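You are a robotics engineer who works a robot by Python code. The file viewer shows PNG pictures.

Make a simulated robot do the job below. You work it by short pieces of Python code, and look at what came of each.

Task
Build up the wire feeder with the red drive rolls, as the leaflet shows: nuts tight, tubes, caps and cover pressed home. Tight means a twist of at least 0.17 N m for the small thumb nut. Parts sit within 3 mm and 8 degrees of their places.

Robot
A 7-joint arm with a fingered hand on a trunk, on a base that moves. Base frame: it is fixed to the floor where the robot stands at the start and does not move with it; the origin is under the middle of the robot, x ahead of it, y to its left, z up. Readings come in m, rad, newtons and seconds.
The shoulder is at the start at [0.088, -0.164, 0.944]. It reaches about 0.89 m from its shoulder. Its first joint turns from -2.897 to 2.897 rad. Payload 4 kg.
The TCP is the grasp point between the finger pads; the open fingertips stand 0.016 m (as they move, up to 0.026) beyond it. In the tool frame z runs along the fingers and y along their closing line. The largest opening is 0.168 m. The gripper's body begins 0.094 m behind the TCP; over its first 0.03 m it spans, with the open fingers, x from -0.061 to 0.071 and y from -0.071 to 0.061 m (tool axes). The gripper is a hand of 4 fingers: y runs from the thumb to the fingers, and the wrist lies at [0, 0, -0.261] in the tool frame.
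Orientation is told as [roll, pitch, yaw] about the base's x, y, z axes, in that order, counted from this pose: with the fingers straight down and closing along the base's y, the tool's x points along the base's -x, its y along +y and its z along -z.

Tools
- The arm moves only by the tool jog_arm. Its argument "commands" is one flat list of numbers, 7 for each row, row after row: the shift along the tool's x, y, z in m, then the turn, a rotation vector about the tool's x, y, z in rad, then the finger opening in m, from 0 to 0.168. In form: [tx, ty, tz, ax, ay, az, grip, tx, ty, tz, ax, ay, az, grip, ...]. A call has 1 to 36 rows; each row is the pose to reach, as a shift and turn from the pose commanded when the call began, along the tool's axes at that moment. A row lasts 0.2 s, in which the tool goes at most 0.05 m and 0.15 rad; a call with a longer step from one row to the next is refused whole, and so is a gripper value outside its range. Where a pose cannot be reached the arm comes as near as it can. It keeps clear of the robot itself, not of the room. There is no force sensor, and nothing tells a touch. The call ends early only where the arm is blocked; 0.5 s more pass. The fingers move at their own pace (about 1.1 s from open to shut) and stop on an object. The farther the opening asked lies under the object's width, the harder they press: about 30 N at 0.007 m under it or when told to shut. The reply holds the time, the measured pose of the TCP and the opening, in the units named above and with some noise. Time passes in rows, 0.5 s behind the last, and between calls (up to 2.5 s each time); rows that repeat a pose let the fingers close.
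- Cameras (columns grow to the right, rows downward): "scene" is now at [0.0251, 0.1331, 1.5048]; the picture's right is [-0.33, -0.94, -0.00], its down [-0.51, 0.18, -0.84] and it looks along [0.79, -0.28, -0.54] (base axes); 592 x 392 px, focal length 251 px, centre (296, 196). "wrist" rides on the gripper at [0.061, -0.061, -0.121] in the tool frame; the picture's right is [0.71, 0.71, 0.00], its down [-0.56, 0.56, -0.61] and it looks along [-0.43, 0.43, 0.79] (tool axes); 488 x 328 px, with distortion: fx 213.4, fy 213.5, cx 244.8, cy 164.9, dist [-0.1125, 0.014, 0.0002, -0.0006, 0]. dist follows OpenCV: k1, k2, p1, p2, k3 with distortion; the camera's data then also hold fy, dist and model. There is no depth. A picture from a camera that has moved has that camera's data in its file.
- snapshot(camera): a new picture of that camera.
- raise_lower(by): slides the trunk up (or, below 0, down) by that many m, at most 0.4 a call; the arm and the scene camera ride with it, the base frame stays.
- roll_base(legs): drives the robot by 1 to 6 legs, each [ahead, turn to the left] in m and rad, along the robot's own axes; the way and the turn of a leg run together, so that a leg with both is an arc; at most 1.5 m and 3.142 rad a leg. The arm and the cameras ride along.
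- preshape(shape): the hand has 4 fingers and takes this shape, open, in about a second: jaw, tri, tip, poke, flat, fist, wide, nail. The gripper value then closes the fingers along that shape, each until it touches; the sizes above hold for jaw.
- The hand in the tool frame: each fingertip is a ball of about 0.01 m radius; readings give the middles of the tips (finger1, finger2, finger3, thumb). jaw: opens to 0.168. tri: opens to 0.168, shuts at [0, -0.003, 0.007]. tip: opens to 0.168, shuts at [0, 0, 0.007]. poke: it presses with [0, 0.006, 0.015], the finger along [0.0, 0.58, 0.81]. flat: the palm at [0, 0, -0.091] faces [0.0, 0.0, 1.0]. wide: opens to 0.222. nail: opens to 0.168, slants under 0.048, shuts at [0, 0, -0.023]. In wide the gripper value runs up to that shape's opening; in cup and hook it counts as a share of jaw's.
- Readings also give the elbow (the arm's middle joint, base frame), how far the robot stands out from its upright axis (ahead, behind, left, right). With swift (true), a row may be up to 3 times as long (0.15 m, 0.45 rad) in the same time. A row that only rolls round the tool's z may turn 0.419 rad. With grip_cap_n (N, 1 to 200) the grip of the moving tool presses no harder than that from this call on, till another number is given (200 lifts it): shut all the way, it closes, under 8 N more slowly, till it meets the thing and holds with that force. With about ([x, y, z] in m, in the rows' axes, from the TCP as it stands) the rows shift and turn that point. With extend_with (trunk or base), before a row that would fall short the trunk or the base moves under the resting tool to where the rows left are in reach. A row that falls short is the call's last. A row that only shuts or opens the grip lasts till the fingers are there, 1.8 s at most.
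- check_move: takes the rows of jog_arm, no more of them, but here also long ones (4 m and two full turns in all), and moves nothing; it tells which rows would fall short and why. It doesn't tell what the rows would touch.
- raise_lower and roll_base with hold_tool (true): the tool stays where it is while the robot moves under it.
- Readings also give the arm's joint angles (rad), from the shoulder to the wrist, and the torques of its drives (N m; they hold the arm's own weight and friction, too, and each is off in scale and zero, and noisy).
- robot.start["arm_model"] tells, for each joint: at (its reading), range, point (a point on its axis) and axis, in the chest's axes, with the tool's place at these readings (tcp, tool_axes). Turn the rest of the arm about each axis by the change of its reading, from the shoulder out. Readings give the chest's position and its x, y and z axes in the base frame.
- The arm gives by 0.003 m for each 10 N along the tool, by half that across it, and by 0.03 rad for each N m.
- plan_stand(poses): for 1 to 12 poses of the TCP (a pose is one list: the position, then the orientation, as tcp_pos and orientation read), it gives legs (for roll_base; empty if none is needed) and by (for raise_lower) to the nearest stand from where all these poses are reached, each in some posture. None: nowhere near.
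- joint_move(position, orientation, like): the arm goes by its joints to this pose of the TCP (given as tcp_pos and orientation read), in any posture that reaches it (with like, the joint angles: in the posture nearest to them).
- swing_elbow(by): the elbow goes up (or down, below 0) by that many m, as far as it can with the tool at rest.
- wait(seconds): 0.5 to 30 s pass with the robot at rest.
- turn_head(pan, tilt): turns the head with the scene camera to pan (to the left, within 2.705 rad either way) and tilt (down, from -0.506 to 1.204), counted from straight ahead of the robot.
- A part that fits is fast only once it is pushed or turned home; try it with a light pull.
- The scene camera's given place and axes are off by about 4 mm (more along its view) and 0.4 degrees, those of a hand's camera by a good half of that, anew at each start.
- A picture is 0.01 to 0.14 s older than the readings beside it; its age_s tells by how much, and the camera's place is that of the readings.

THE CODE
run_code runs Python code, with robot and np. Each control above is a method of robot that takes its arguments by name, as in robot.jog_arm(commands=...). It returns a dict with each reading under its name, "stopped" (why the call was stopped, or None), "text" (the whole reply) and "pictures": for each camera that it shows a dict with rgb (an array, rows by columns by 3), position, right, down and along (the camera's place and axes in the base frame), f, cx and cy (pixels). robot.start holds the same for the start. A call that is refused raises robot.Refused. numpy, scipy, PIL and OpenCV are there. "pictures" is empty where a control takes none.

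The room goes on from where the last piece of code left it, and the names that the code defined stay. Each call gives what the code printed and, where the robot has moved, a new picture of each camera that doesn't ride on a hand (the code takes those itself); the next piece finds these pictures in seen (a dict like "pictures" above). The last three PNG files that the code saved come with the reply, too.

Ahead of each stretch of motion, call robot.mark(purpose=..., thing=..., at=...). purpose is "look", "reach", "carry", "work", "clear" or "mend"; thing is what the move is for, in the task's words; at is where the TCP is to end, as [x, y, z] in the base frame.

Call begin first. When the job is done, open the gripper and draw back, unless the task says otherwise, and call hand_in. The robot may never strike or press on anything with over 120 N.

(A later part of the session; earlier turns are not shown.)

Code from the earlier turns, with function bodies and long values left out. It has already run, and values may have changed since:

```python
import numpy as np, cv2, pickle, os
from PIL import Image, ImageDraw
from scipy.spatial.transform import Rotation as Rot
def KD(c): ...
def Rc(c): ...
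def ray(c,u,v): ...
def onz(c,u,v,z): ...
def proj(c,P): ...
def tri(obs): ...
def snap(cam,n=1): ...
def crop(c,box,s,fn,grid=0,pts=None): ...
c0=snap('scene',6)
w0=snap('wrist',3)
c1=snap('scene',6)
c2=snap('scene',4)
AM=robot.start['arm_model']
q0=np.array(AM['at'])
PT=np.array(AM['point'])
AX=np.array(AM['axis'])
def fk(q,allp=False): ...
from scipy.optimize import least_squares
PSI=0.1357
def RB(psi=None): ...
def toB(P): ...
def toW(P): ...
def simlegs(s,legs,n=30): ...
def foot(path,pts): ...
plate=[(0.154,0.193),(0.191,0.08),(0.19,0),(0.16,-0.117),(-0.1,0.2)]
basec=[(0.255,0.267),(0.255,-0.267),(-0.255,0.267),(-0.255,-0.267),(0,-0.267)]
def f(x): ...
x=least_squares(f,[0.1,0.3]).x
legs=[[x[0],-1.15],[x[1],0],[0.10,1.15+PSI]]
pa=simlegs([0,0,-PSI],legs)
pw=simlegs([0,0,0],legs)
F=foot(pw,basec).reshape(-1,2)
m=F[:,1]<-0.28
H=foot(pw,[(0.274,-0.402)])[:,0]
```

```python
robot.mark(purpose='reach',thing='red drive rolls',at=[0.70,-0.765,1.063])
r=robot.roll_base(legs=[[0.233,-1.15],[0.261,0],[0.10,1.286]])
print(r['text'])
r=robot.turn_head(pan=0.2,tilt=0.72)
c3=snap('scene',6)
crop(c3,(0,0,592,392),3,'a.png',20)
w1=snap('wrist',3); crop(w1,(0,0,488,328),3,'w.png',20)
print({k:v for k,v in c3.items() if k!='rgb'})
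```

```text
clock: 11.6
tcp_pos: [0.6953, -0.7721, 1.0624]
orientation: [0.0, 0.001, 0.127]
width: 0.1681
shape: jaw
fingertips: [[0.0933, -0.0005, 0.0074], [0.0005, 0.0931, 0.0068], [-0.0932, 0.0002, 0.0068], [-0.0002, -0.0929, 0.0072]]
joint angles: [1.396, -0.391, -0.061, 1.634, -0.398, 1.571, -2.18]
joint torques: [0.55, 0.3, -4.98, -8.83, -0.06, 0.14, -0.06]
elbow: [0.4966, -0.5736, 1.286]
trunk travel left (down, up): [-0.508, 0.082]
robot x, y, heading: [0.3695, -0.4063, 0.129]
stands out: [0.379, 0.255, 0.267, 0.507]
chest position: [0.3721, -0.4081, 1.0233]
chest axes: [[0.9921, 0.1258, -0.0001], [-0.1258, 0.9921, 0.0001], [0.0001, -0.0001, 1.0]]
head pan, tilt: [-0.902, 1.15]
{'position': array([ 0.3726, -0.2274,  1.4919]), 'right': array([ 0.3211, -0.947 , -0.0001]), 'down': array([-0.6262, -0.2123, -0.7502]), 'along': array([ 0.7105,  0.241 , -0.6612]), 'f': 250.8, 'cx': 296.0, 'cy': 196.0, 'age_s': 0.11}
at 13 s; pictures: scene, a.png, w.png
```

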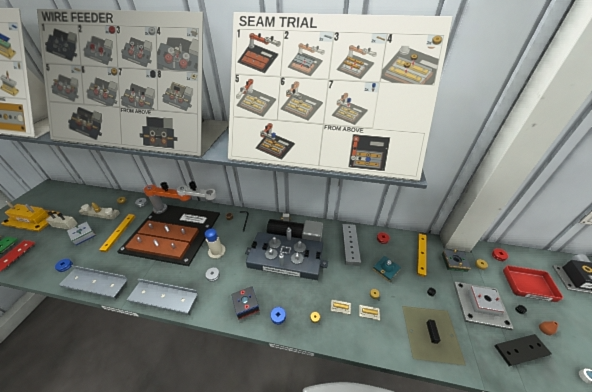

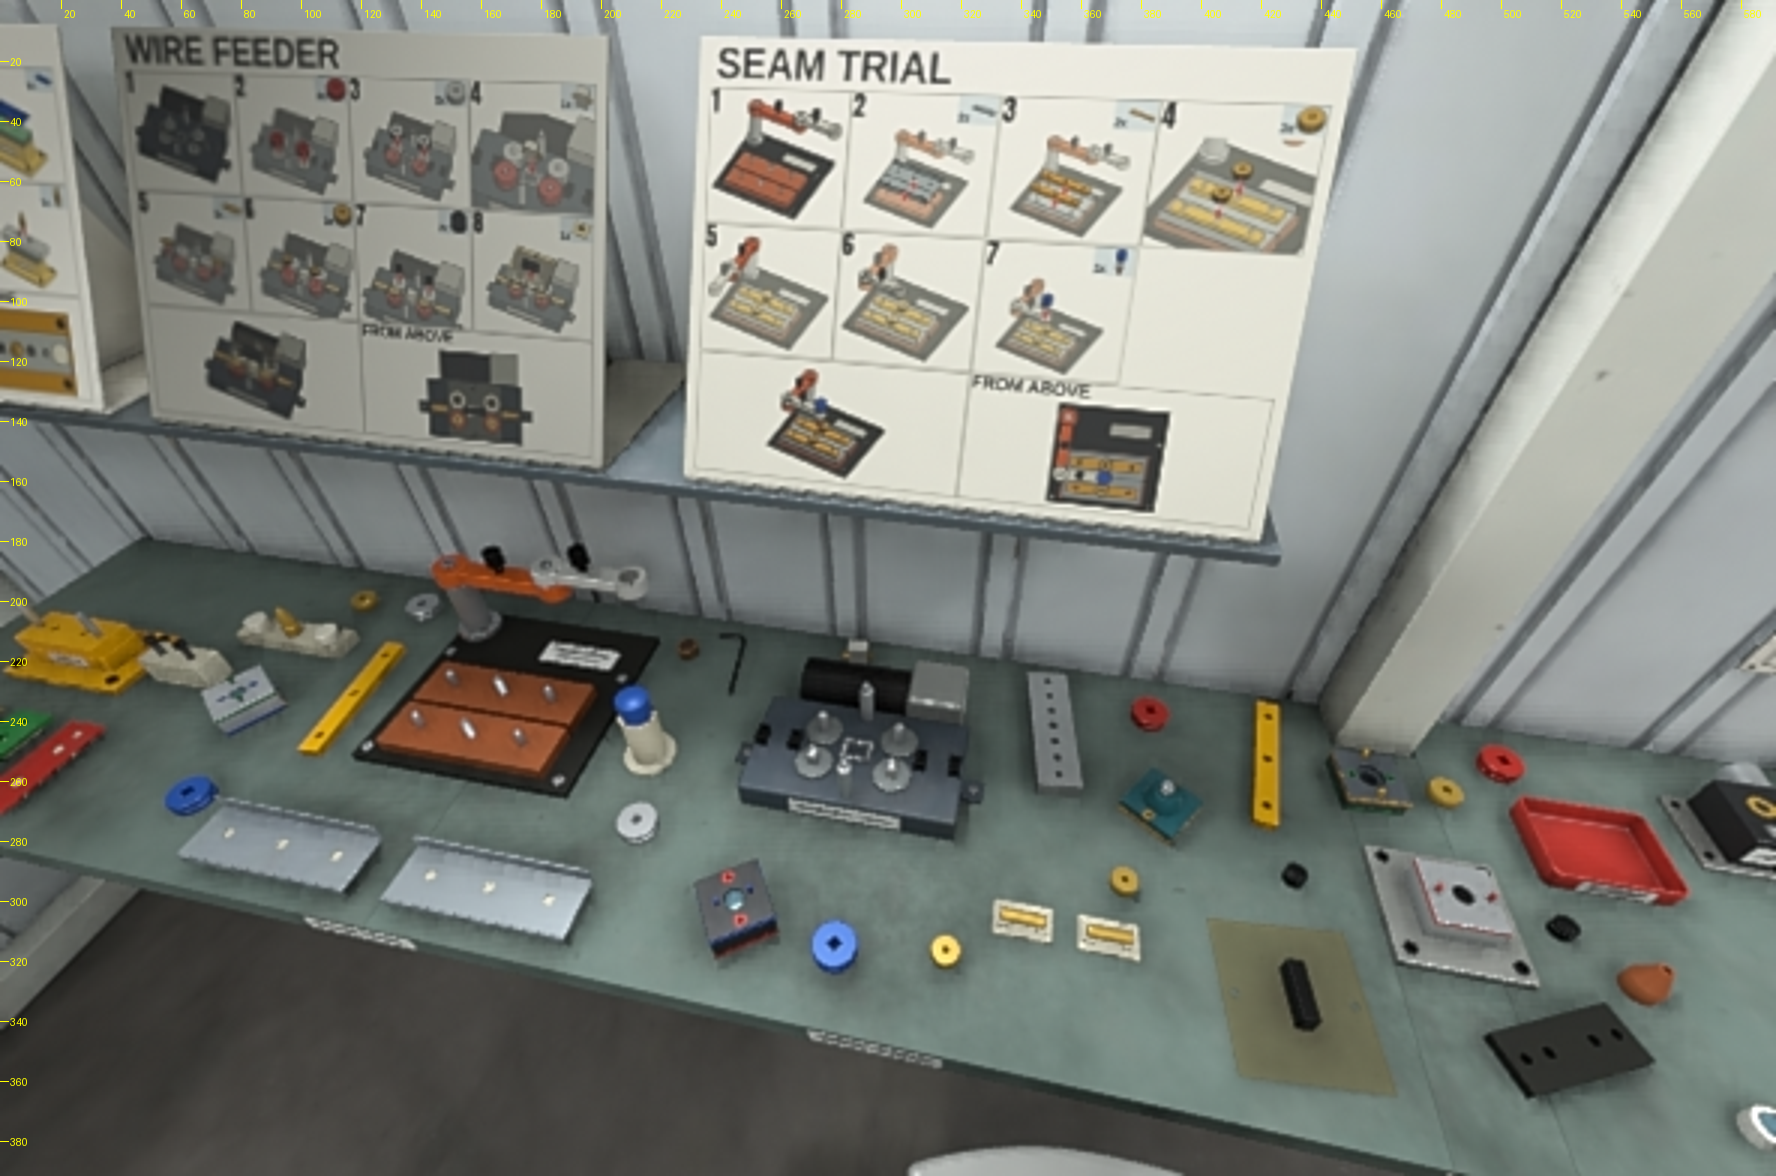

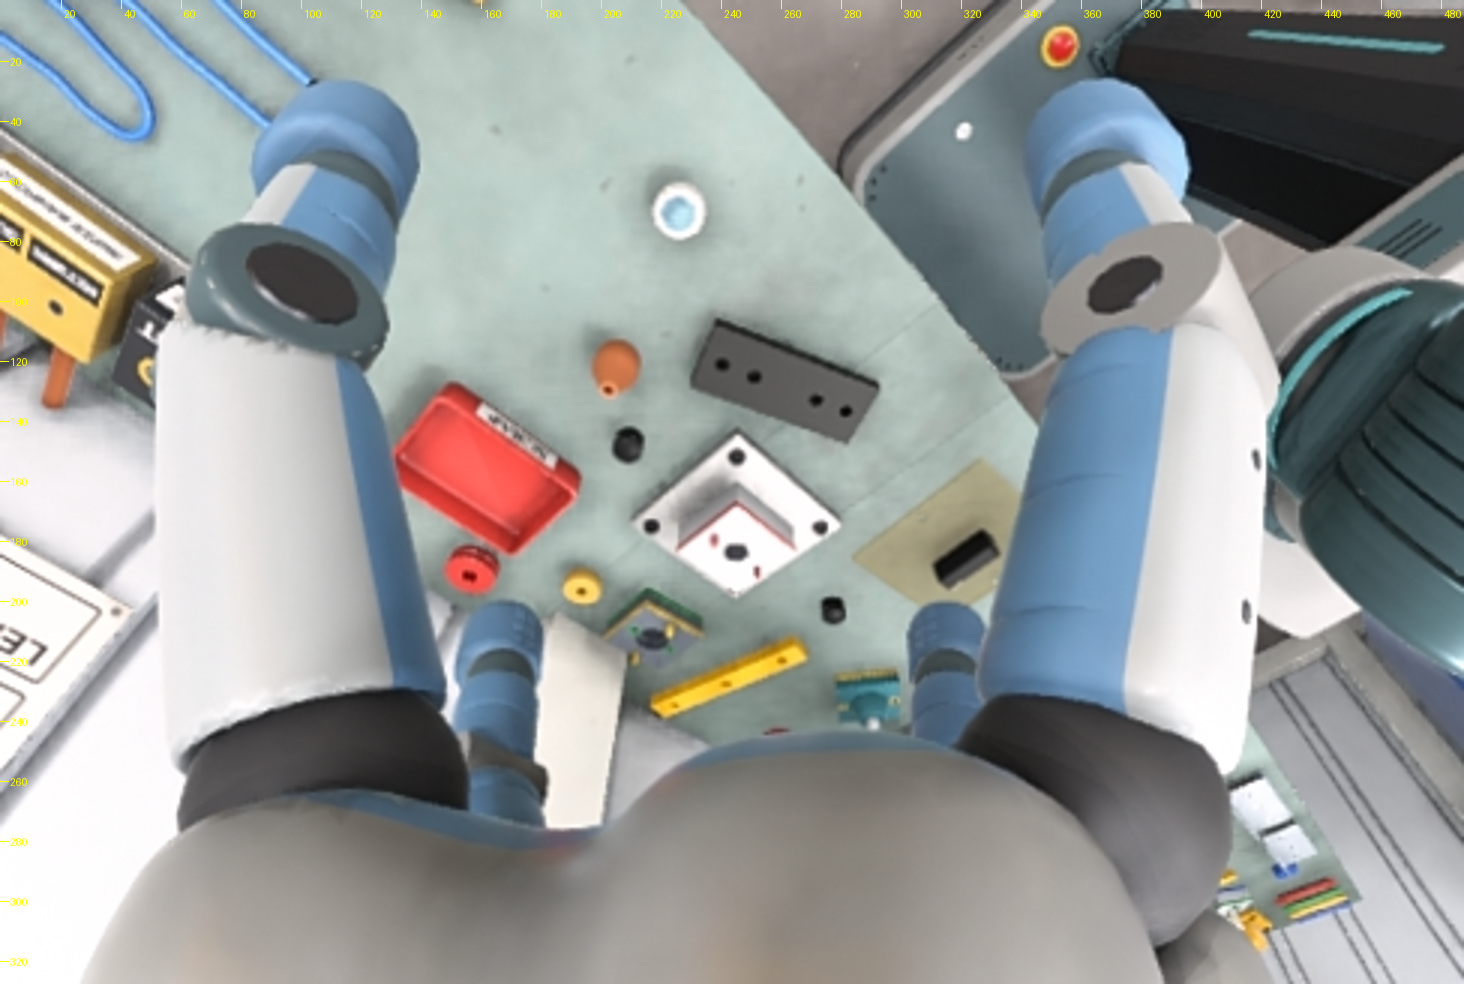

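```python
c3=snap('scene',12)
crop(c3,(235,200,345,290),14,'a.png',5)
crop(c3,(35,5,210,160),8,'b.png')
def T(*o):
    P,e=tri(o); print(toB(P),np.round(e,1).tolist()); return P
T((c0,1033/3-.5,414/3-.5),(c3,1280/3-.5,547/3-.5))
T((c0,1026/3-.5,410/3-.5),(c3,1260/3-.5,540/3-.5))
T((c0,697/3-.5,470/3-.5),(c3,684/3-.5,475/3-.5),(c1,1352/3-.5,577/3-.5))
T((c0,1480/7-.5,55+745/7-.5),(c1,1275/3-.5,566/3-.5),(c3,605/3-.5,467/3-.5))
T((c0,1293/7-.5,55+52/7-.5),(c1,1318/3-.5,262/3-.5),(c3,608/3-.5,36/3-.5))
T((c0,974/3-.5,166/3-.5),(c3,1357/3-.5,48/3-.5))
T((c0,320.5,193.3),(c3,1150/3-.5,710/3-.5),(c1,1655/3-.5,833/3-.5))
T((c0,376,177),(c3,1503/3-.5,760/3-.5),(w1,470/3-.5,575/3-.5))
T((c0,253.7,206.7),(c3,857/3-.5,647/3-.5),(c1,1332/3-.5,750/3-.5))
```

```text
[ 0.7984 -0.4658  1.165 ] [[-0.0, -0.1], [0.0, 0.1]]
[ 0.7897 -0.4475  1.1757] [[0.0, 0.0], [-0.1, -0.1]]
[ 0.7928 -0.0262  1.1764] [[0.4, 0.2], [-0.2, -0.7], [-0.2, 0.2]]
[0.7942 0.0403 1.175 ] [[-0.0, -0.2], [0.0, 0.9], [-0.2, -0.7]]
[0.9441 0.0432 1.4358] [[-0.7, -0.8], [0.2, 1.4], [-0.1, -1.0]]
[ 0.9431 -0.4481  1.4373] [[0.0, 0.3], [0.1, -0.6]]
[ 0.9233 -0.456   0.8412] [[-0.1, -0.2], [-0.3, -0.8], [0.7, 1.2]]
[ 0.9281 -0.8215  0.8325] [[0.1, 1.0], [0.6, 0.3], [-1.1, 2.3]]
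[ 0.9451 -0.1181  0.8555] [[-0.3, -0.3], [-0.3, -1.2], [0.6, 1.6]]
at 13 s; pictures: a.png, b.png
```

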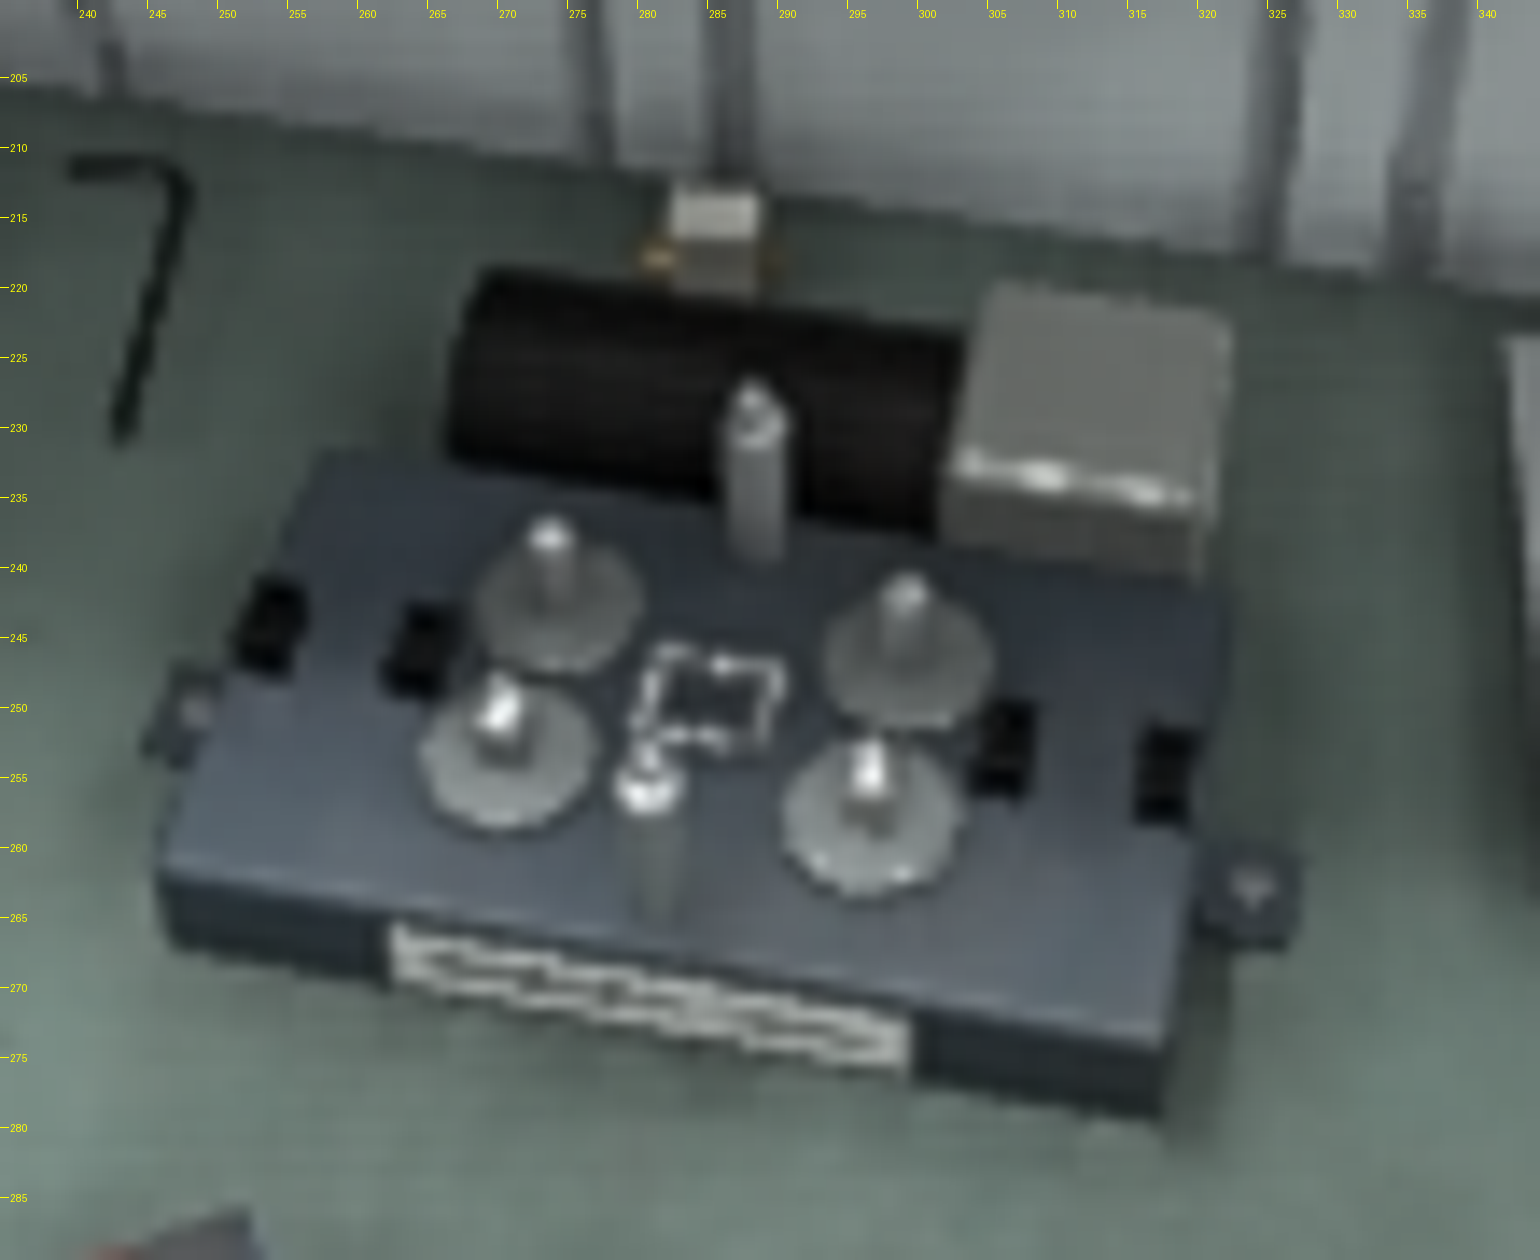

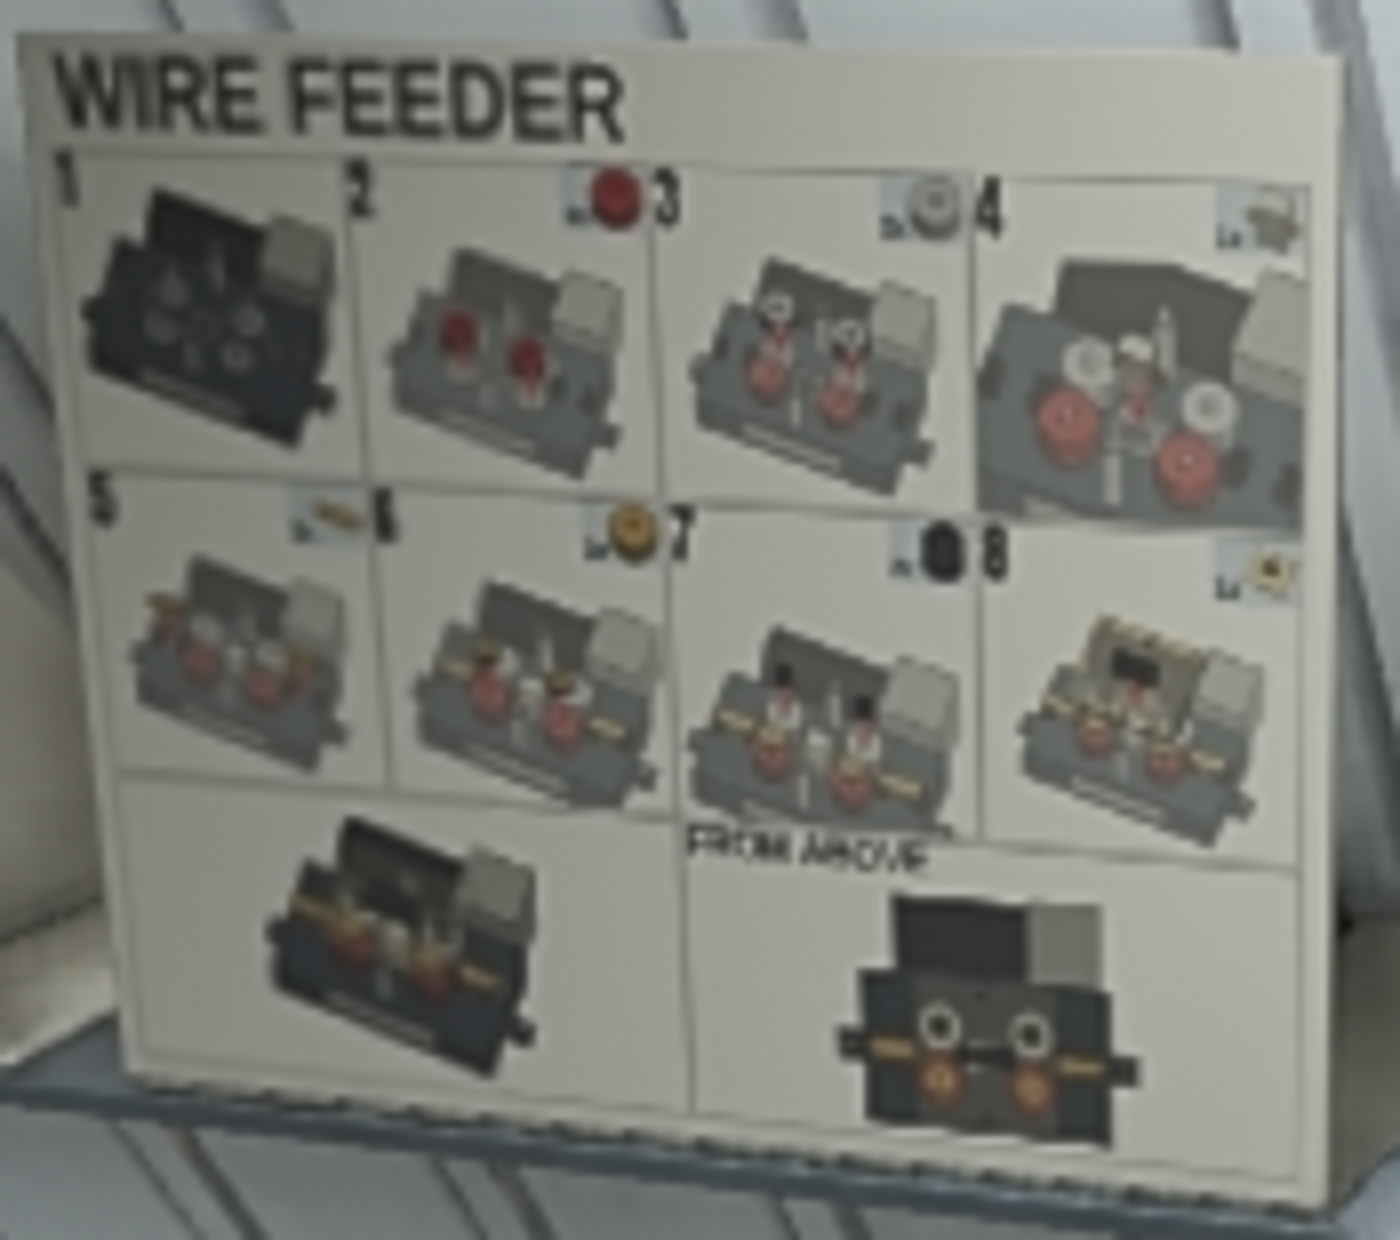

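```python
robot.mark(purpose='look',thing='red drive rolls and the room under the shelf',at=[0.695,-0.772,1.062])
r=robot.turn_head(pan=-0.65,tilt=0.62)
st=r
c4=snap('scene',10)
crop(c4,(0,0,592,392),3,'a.png',20)
print(r['text'])
```

```text
clock: 14.9
tcp_pos: [0.6949, -0.7723, 1.0624]
orientation: [0.0, 0.001, 0.125]
width: 0.1681
shape: jaw
fingertips: [[0.0933, -0.0005, 0.0074], [0.0005, 0.0931, 0.0068], [-0.0932, 0.0002, 0.0068], [-0.0002, -0.0929, 0.0072]]
joint angles: [1.398, -0.389, -0.061, 1.632, -0.398, 1.571, -2.182]
joint torques: [-0.04, -0.05, -5.07, -8.51, 0.03, 0.01, -0.02]
elbow: [0.4966, -0.5736, 1.286]
trunk travel left (down, up): [-0.508, 0.082]
robot x, y, heading: [0.3694, -0.4063, 0.129]
stands out: [0.378, 0.255, 0.267, 0.507]
chest position: [0.372, -0.4081, 1.0233]
chest axes: [[0.992, 0.1261, 0.0], [-0.1261, 0.992, 0.0001], [0.0, -0.0001, 1.0]]
head pan, tilt: [-0.651, 0.62]
at 15 s; pictures: scene, a.png
```

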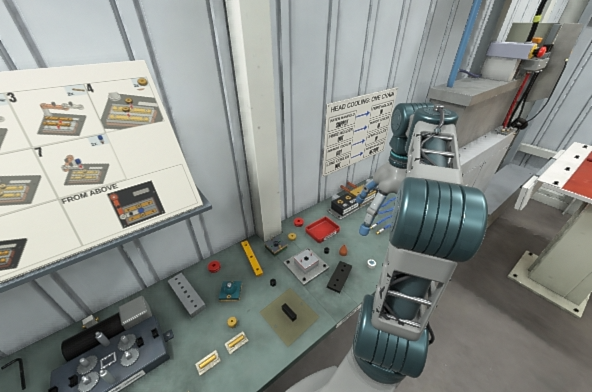

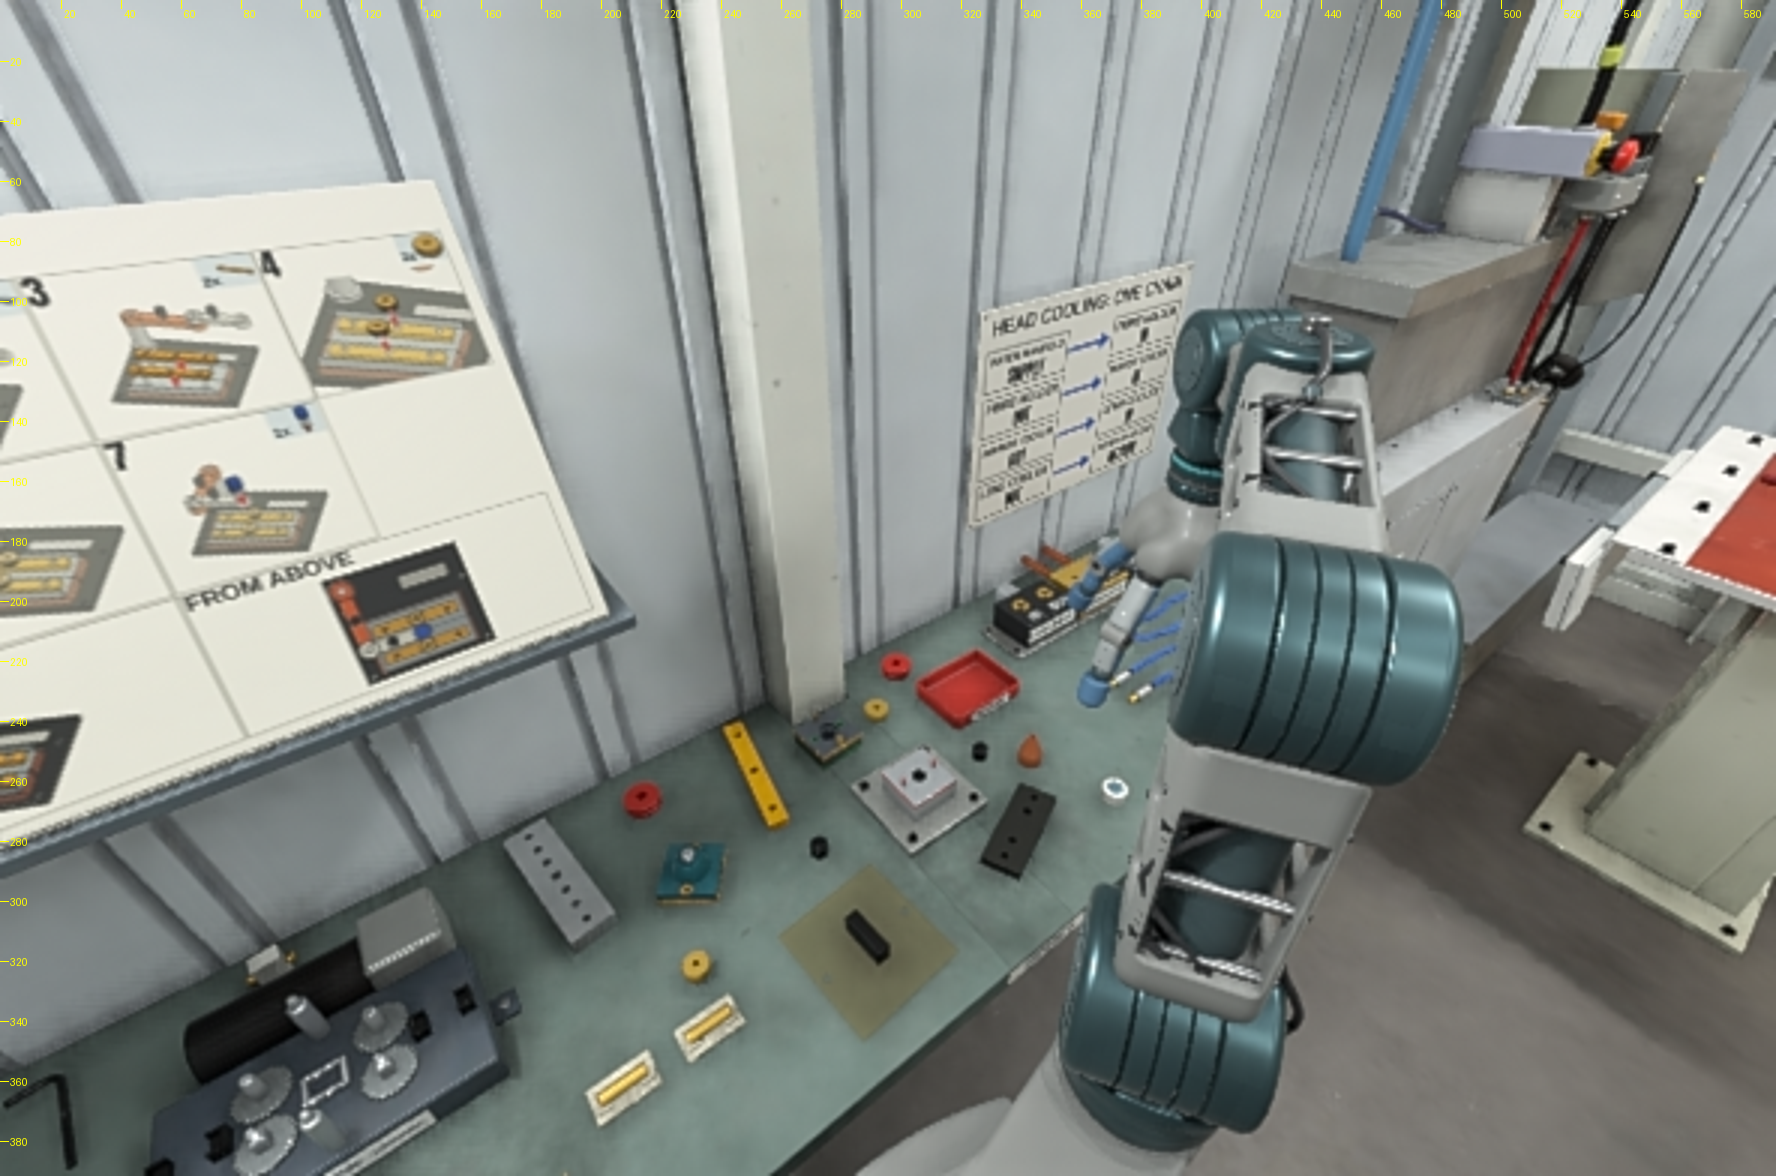

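```python
IM={'c0':c0,'c1':c1,'c2':c2,'c3':c3,'c4':c4,'w0':w0,'w1':w1}
def p3(u,v): return (u/3-.5,v/3-.5)
OBS={
'blue':{'c0':(299.7,254.5),'c1':p3(1461,1012),'c2':p3(531,346),'c3':p3(834,943),'w0':(233.5,239)},
'nutA':{'c0':(320.3,243.3),'c1':p3(1581,1030),'c2':p3(579,284),'c3':p3(946,949),'w0':(203.5,230)},
'nutB':{'c0':(339.3,218.5),'c1':p3(1728,985),'c2':p3(601,173),'c3':p3(1125,878),'c4':p3(696,963)},
'red1':{'c0':(320.5,193.3),'c1':p3(1655,833),'c2':p3(493,99),'c3':p3(1150,710),'c4':p3(641,796)},
'red2':{'c0':(376,177),'c3':p3(1503,760),'c4':p3(897,664),'w1':p3(470,576)},
'nutC':{'c0':(372,184),'c3':p3(1446,789),'c4':p3(876,707),'w1':p3(581,590),'w0':(20.5,203)},
'grey1':{'c0':(233.7,260.5),'c1':p3(1204,884),'c2':p3(318,464),'c3':p3(636,818)},
'fixc':{'c0':(385.5,194.5),'c3':p3(1463,894),'c4':p3(919,775),'w1':p3(736,552),'w0':(29,190.5)},
'fix1':{'c0':(371.3,196.5),'c3':p3(1382,856),'c4':p3(864,786),'w1':p3(651,526)},
'fix2':{'c0':(383.8,205.7),'c3':p3(1411,948),'c4':p3(912,838),'w1':p3(821,527)},
'fix3':{'c0':(397.7,201.3),'c3':p3(1522,968),'c4':p3(974,797),'w1':p3(737,456)},
'ybar':{'c0':(344.8,191.8),'c3':p3(1266,759),'c4':p3(754,770),'w1':p3(726,684),'c2':p3(577,62)},
'lens':{'c4':p3(1114,788),'w1':p3(678,212),'c0':p3(1299,610)},
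'scr':{'c0':(203,265.7),'c1':p3(1111,844),'c2':p3(217,528),'c3':p3(560,780)},
'h1':{'c0':p3(628,878),'c1':p3(1102,928),'c2':p3(300,589),'c3':p3(489,887)},
'h2':{'c0':p3(384,971),'c1':p3(897,873),'c2':p3(87,801),'c3':p3(283,844)},
'blue2':{'c0':p3(206,1010),'c1':p3(793,824),'c3':p3(188,792)},
'lf1':{'c0':(1480/7-.5,55+745/7-.5),'c1':p3(1275,566),'c3':p3(605,467)},
'lf2':{'c0':(1293/7-.5,55+52/7-.5),'c1':p3(1318,262),'c3':p3(608,36)},
'lf3':{'c0':p3(1026,410),'c3':p3(1260,540),'c4':p3(610,613)},
'lf4':{'c0':p3(974,166),'c3':p3(1357,48),'c4':p3(434,181)},
'lf5':{'c0':p3(697,470),'c3':p3(684,475),'c1':p3(1352,577)},
'shelf':{'c0':p3(1036,415),'c3':p3(1280,547),'c4':p3(636,618)},
}
# fix1/fix2 identity in w1 check by trial below
CAL={'scene':np.zeros(6),'wrist':np.zeros(6)}
def cal(c,x=None):
    if x is None: x=CAL['wrist' if 'dist' in c else 'scene']
    R=Rc(c); d=dict(c); d['position']=np.array(c['position'])+R@x[3:6]
    U,_,Vt=np.linalg.svd(R); R2=U@Vt@Rot.from_rotvec(x[:3]).as_matrix()
    d['right'],d['down'],d['along']=R2.T; return d
for k,o in OBS.items():
    P,e=tri([(IM[n],*uv) for n,uv in o.items()]); print(k,toB(P),np.round(e,1).tolist())
```

```text
blue [ 0.6138 -0.1762  0.8301] [[-0.4, 0.5], [0.3, 1.9], [-0.1, -0.2], [1.1, -0.9], [0.1, 1.2]]
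nutA [ 0.626  -0.2716  0.8325] [[-0.3, 0.7], [-0.1, 1.8], [0.0, -0.6], [0.8, -0.9], [-0.2, 1.3]]
nutB [ 0.7171 -0.4236  0.8359] [[-0.2, 0.3], [0.9, 2.1], [0.3, -0.8], [0.3, -0.1], [-1.8, -1.0]]
red1 [ 0.9262 -0.4594  0.8359] [[0.1, 0.3], [0.7, 1.9], [-0.2, -0.5], [0.3, -0.3], [-1.5, -0.9]]
red2 [ 0.9263 -0.8214  0.8331] [[0.4, 1.1], [0.9, 0.6], [-0.7, -0.5], [-0.8, 1.8]]
nutC [ 0.8766 -0.7509  0.8321] [[0.6, 1.2], [1.0, 0.8], [-0.3, -0.2], [-1.6, 1.3], [0.8, 1.6]]
grey1 [0.69   0.0455 0.8364] [[-0.5, 0.2], [0.2, 1.1], [-0.5, -0.8], [0.1, -0.4]]
fixc [ 0.7418 -0.7087  0.8584] [[0.5, 0.8], [1.2, 1.2], [-0.3, -0.1], [-1.4, 1.2], [0.8, 1.3]]
fix1 [ 0.8344 -0.7108  0.7697] [[-1.1, 4.4], [3.3, -0.7], [2.1, -3.4], [1.7, 4.6]]
fix2 [ 0.6983 -0.6633  0.834 ] [[0.6, 1.0], [0.8, 0.6], [-0.5, -0.4], [-0.7, 2.0]]
fix3 [ 0.6975 -0.7502  0.8333] [[0.6, 0.8], [1.0, 1.0], [-0.6, -0.1], [-1.1, 2.3]]
ybar [ 0.8852 -0.5784  0.8299] [[0.1, 0.9], [0.7, 0.0], [-1.1, -0.5], [-0.3, 1.2], [0.8, 0.2]]
lens [ 0.6079 -0.8809  0.838 ] [[0.1, -0.2], [-1.3, 4.0], [1.2, 0.9]]
scr [0.7196 0.1448 0.8325] [[-0.3, -0.0], [0.2, 1.2], [-0.2, -0.4], [-0.1, -0.7]]
h1 [0.5999 0.1477 0.8352] [[-0.5, 0.1], [-0.1, 1.3], [-0.0, -0.9], [-0.0, -0.7]]
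h2 [0.6024 0.3678 0.8336] [[-0.9, 0.2], [0.1, 1.4], [-0.1, -0.9], [0.0, -0.8]]
blue2 [0.633  0.5056 0.8351] [[-1.1, -0.2], [0.4, 1.1], [0.0, -0.6]]
lf1 [0.7942 0.0403 1.175 ] [[-0.0, -0.2], [0.0, 0.9], [-0.2, -0.7]]
lf2 [0.9441 0.0432 1.4358] [[-0.7, -0.8], [0.2, 1.4], [-0.1, -1.0]]
lf3 [ 0.7918 -0.45    1.1732] [[0.2, 0.4], [0.6, 0.4], [-1.2, -0.7]]
lf4 [ 0.9466 -0.4503  1.4354] [[-0.0, 0.8], [0.5, 0.4], [-1.2, -1.7]]
lf5 [ 0.7928 -0.0262  1.1764] [[0.4, 0.2], [-0.2, -0.7], [-0.2, 0.2]]
shelf [ 0.7915 -0.466   1.1647] [[0.1, 0.2], [0.7, 2.3], [-1.9, -1.9]]
at 15 s; pictures: none, as the robot has not moved
```

```python
OBS.pop('fix1')
def BA(OBS,IM,sig=0.4):
    names=list(OBS);P0=np.array([tri([(IM[n],*uv) for n,uv in OBS[k].items()])[0] for k in names])
    def res(x):
        cs={n:cal(c,x[6:12] if 'dist' in c else x[:6]) for n,c in IM.items()}
        P=x[12:].reshape(-1,3);r=[]
        for i,k in enumerate(names):
            for n,uv in OBS[k].items(): r+=list((proj(cs[n],P[i])[0]-uv)/sig)
        r+=list(x[:3]/0.007)+list(x[3:6]/0.004)+list(x[6:9]/0.005)+list(x[9:12]/0.0025)
        return np.array(r)
    s=least_squares(res,np.r_[np.zeros(12),P0.ravel()],loss='soft_l1',x_scale=0.003)
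    C=np.linalg.inv(s.jac.T@s.jac)
    print('rms px',np.sqrt(np.mean(s.fun[:-12]**2))*sig,'\n',s.x[:12],'\n',np.sqrt(np.diag(C))[:12])
    return s.x[:12],dict(zip(names,s.x[12:].reshape(-1,3)))
x,PP=BA(OBS,IM)
CAL['scene']=x[:6];CAL['wrist']=x[6:]
for k in PP: print(k,toB(PP[k]))
def ortho(c,u0,u1,v0,v1,z,res,fn=None,grid=0.05,raw=False):
    # picture: up = +u (toward wall), right = -v
    c=c if raw else cal(c)
    us=np.arange(u1,u0,-res);vs=np.arange(v1,v0,-res)
    U,V=np.meshgrid(us,vs,indexing='ij')
    P=toW(np.stack([U.ravel(),V.ravel(),np.full(U.size,z)],1))
    q=(P-c['position'])@Rc(c);K,D=KD(c)
    xx=q[:,0]/q[:,2];yy=q[:,1]/q[:,2];r2=xx*xx+yy*yy;g=1+D[0]*r2+D[1]*r2*r2
    xd=xx*g+2*D[2]*xx*yy+D[3]*(r2+2*xx*xx);yd=yy*g+D[2]*(r2+2*yy*yy)+2*D[3]*xx*yy
    mx=(K[0,0]*xd+K[0,2]);my=(K[1,1]*yd+K[1,2]);mx[q[:,2]<0.01]=-99
    im=cv2.remap(c['rgb'],mx.reshape(U.shape).astype(np.float32),my.reshape(U.shape).astype(np.float32),cv2.INTER_CUBIC)
    I=Image.fromarray(im)
    if grid:
        d=ImageDraw.Draw(I,'RGBA')
        for u in np.arange(np.ceil(u0/grid)*grid,u1,grid):
            Y=(u1-u)/res;d.line([0,Y,I.width,Y],fill=(255,255,0,60));d.text((2,Y),'%.3f'%u,fill=(255,255,0,255))
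        for v in np.arange(np.ceil(v0/grid)*grid,v1,grid):
            X=(v1-v)/res;d.line([X,0,X,I.height],fill=(255,255,0,60));d.text((X+2,2),'%.3f'%v,fill=(255,255,0,255))
    if fn:I.save(fn)
    return I
ortho(c3,0.5,1.05,-0.95,0.15,0.82,0.000625,'a.png');
```

```text
rms px 0.3137704320214253 
 [-0.0029  0.0032  0.0083  0.0007  0.0012 -0.0024 -0.0017  0.0011 -0.0012  0.0033  0.0002  0.0001] 
 [0.0011 0.001  0.0007 0.0011 0.0013 0.001  0.0035 0.0032 0.0017 0.0022 0.0019 0.0018]
blue [ 0.6064 -0.1761  0.8321]
nutA [ 0.6173 -0.2712  0.8348]
nutB [ 0.7109 -0.4248  0.8336]
red1 [ 0.9194 -0.4619  0.8335]
red2 [ 0.9158 -0.8197  0.8345]
nutC [ 0.8666 -0.748   0.8343]
grey1 [0.6867 0.0436 0.8351]
fixc [ 0.7344 -0.7062  0.8598]
fix2 [ 0.6915 -0.6624  0.8334]
fix3 [ 0.6903 -0.7489  0.8328]
ybar [ 0.8764 -0.5788  0.8313]
lens [ 0.6018 -0.8798  0.8326]
scr [0.717  0.1428 0.8317]
h1 [0.5974 0.1468 0.8345]
h2 [0.6015 0.3669 0.834 ]
blue2 [0.6334 0.505  0.835 ]
lf1 [0.7922 0.0362 1.1732]
lf2 [0.9418 0.0365 1.4338]
lf3 [ 0.7864 -0.4521  1.1722]
lf4 [ 0.9359 -0.4533  1.4342]
lf5 [ 0.7897 -0.0308  1.1753]
shelf [ 0.7847 -0.4682  1.1622]
at 15 s; pictures: a.png
```

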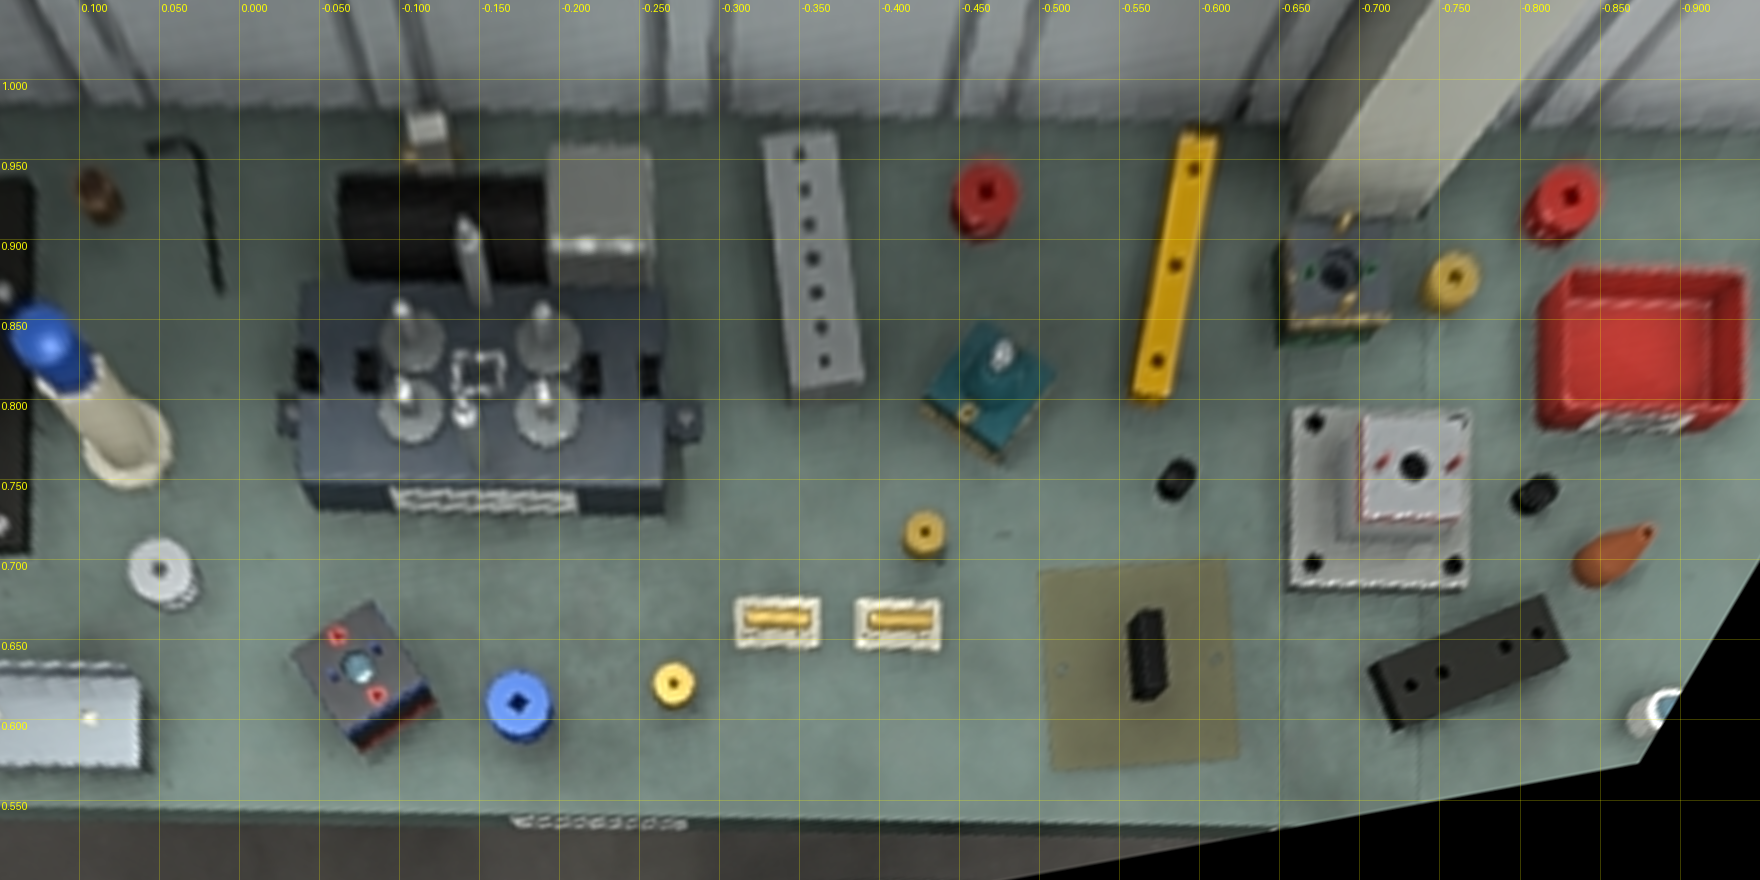

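```python
PSI=0.1225
def chestT(r):
    return np.array(r['chest position']),np.array(r['chest axes']).T
def armpts(r):
    cp,cR=chestT(r);p,Rt,pts=fk(np.array(r['joint angles']),True)
    return cp+cR@p,cR@Rt,[cp+cR@x for x in pts]
def axes_q(q):
    R=np.eye(3);out=[]
    for i in range(7):
        out.append(R@AX[i]);R=R@Rot.from_rotvec(AX[i]/np.linalg.norm(AX[i])*(q[i]-q0[i])).as_matrix()
    return out
def circ(c,a,r,n=40):
    a=np.array(a,float);a/=np.linalg.norm(a);e=np.cross(a,[0.3,0.5,0.8]);e/=np.linalg.norm(e);f=np.cross(a,e)
    t=np.linspace(0,2*np.pi,n,endpoint=False);return np.array(c)+r*(np.outer(np.cos(t),e)+np.outer(np.sin(t),f))
ims=[]
for c,r,box in ((c0,robot.start,(430,115,592,280)),(c4,st,(345,90,507,255))):
    p,Rt,pts=armpts(r);cR=chestT(r)[1];ax=[cR@a for a in axes_q(r['joint angles'])]
    Q=[circ(pts[5]+s*0.036*ax[5],ax[5],0.032) for s in(-1,1)]+[circ(pts[4]+0.035*np.array([0,0,1]),ax[4],0.042),circ(p-Rt[:,2]*0.17,Rt[:,2],0.033)]
    Q.append(np.array([p+Rt@np.array(t) for t in r['fingertips']]))
    ims.append(crop(cal(c),box,5,None,10,proj(cal(c),np.vstack(Q))))
I=Image.new('RGB',(1620,825));I.paste(ims[0],(0,0));I.paste(ims[1],(810,0));I.save('a.png')
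crop(c4,(40,305,180,392),12,'b.png',5)
def T(*o):
    P,e=tri([(cal(c),u,v) for c,u,v in o]); print(toB(P),np.round(e,1).tolist()); return P
T((c0,262.9,217.6),(c3,273.7,237.6),(c1,*p3(1357,807)),(c2,*p3(322,276)),(c4,*p3(247,1081)))
T((c0,281.2,212.4),(c3,299.2,241.8),(c1,*p3(1437,824)),(c2,*p3(380,228)),(c4,*p3(370,1013)))
T((c0,266.8,224.4),(c3,270.3,249.5),(c4,*p3(256,1136)))
T((c0,285.3,219.2),(c3,296.7,254),(c4,*p3(383,1061)))
for k in ['lf1','lf3','lf5','shelf','red1','red2']: print(k,toB(PP[k]))
```

```text
[ 0.8105 -0.1062  0.8812] [[0.0, 0.4], [0.1, 0.4], [0.1, -0.5], [-0.3, -0.1], [-0.0, -0.1]]
[ 0.8107 -0.1863  0.8801] [[-0.0, 0.3], [0.1, 0.3], [0.4, -0.5], [-0.2, 0.2], [-0.1, -0.1]]
[ 0.7682 -0.1068  0.8778] [[0.2, 0.2], [0.1, 0.2], [-0.7, -0.4]]
[ 0.7701 -0.1865  0.8741] [[0.1, 0.1], [0.1, 0.2], [-0.4, -0.3]]
lf1 [0.7916 0.0467 1.1732]
lf3 [ 0.7923 -0.4417  1.1722]
lf5 [ 0.79   -0.0203  1.1753]
shelf [ 0.7909 -0.4578  1.1622]
red1 [ 0.9254 -0.4498  0.8335]
red2 [ 0.9265 -0.8076  0.8345]
at 15 s; pictures: a.png, b.png
```

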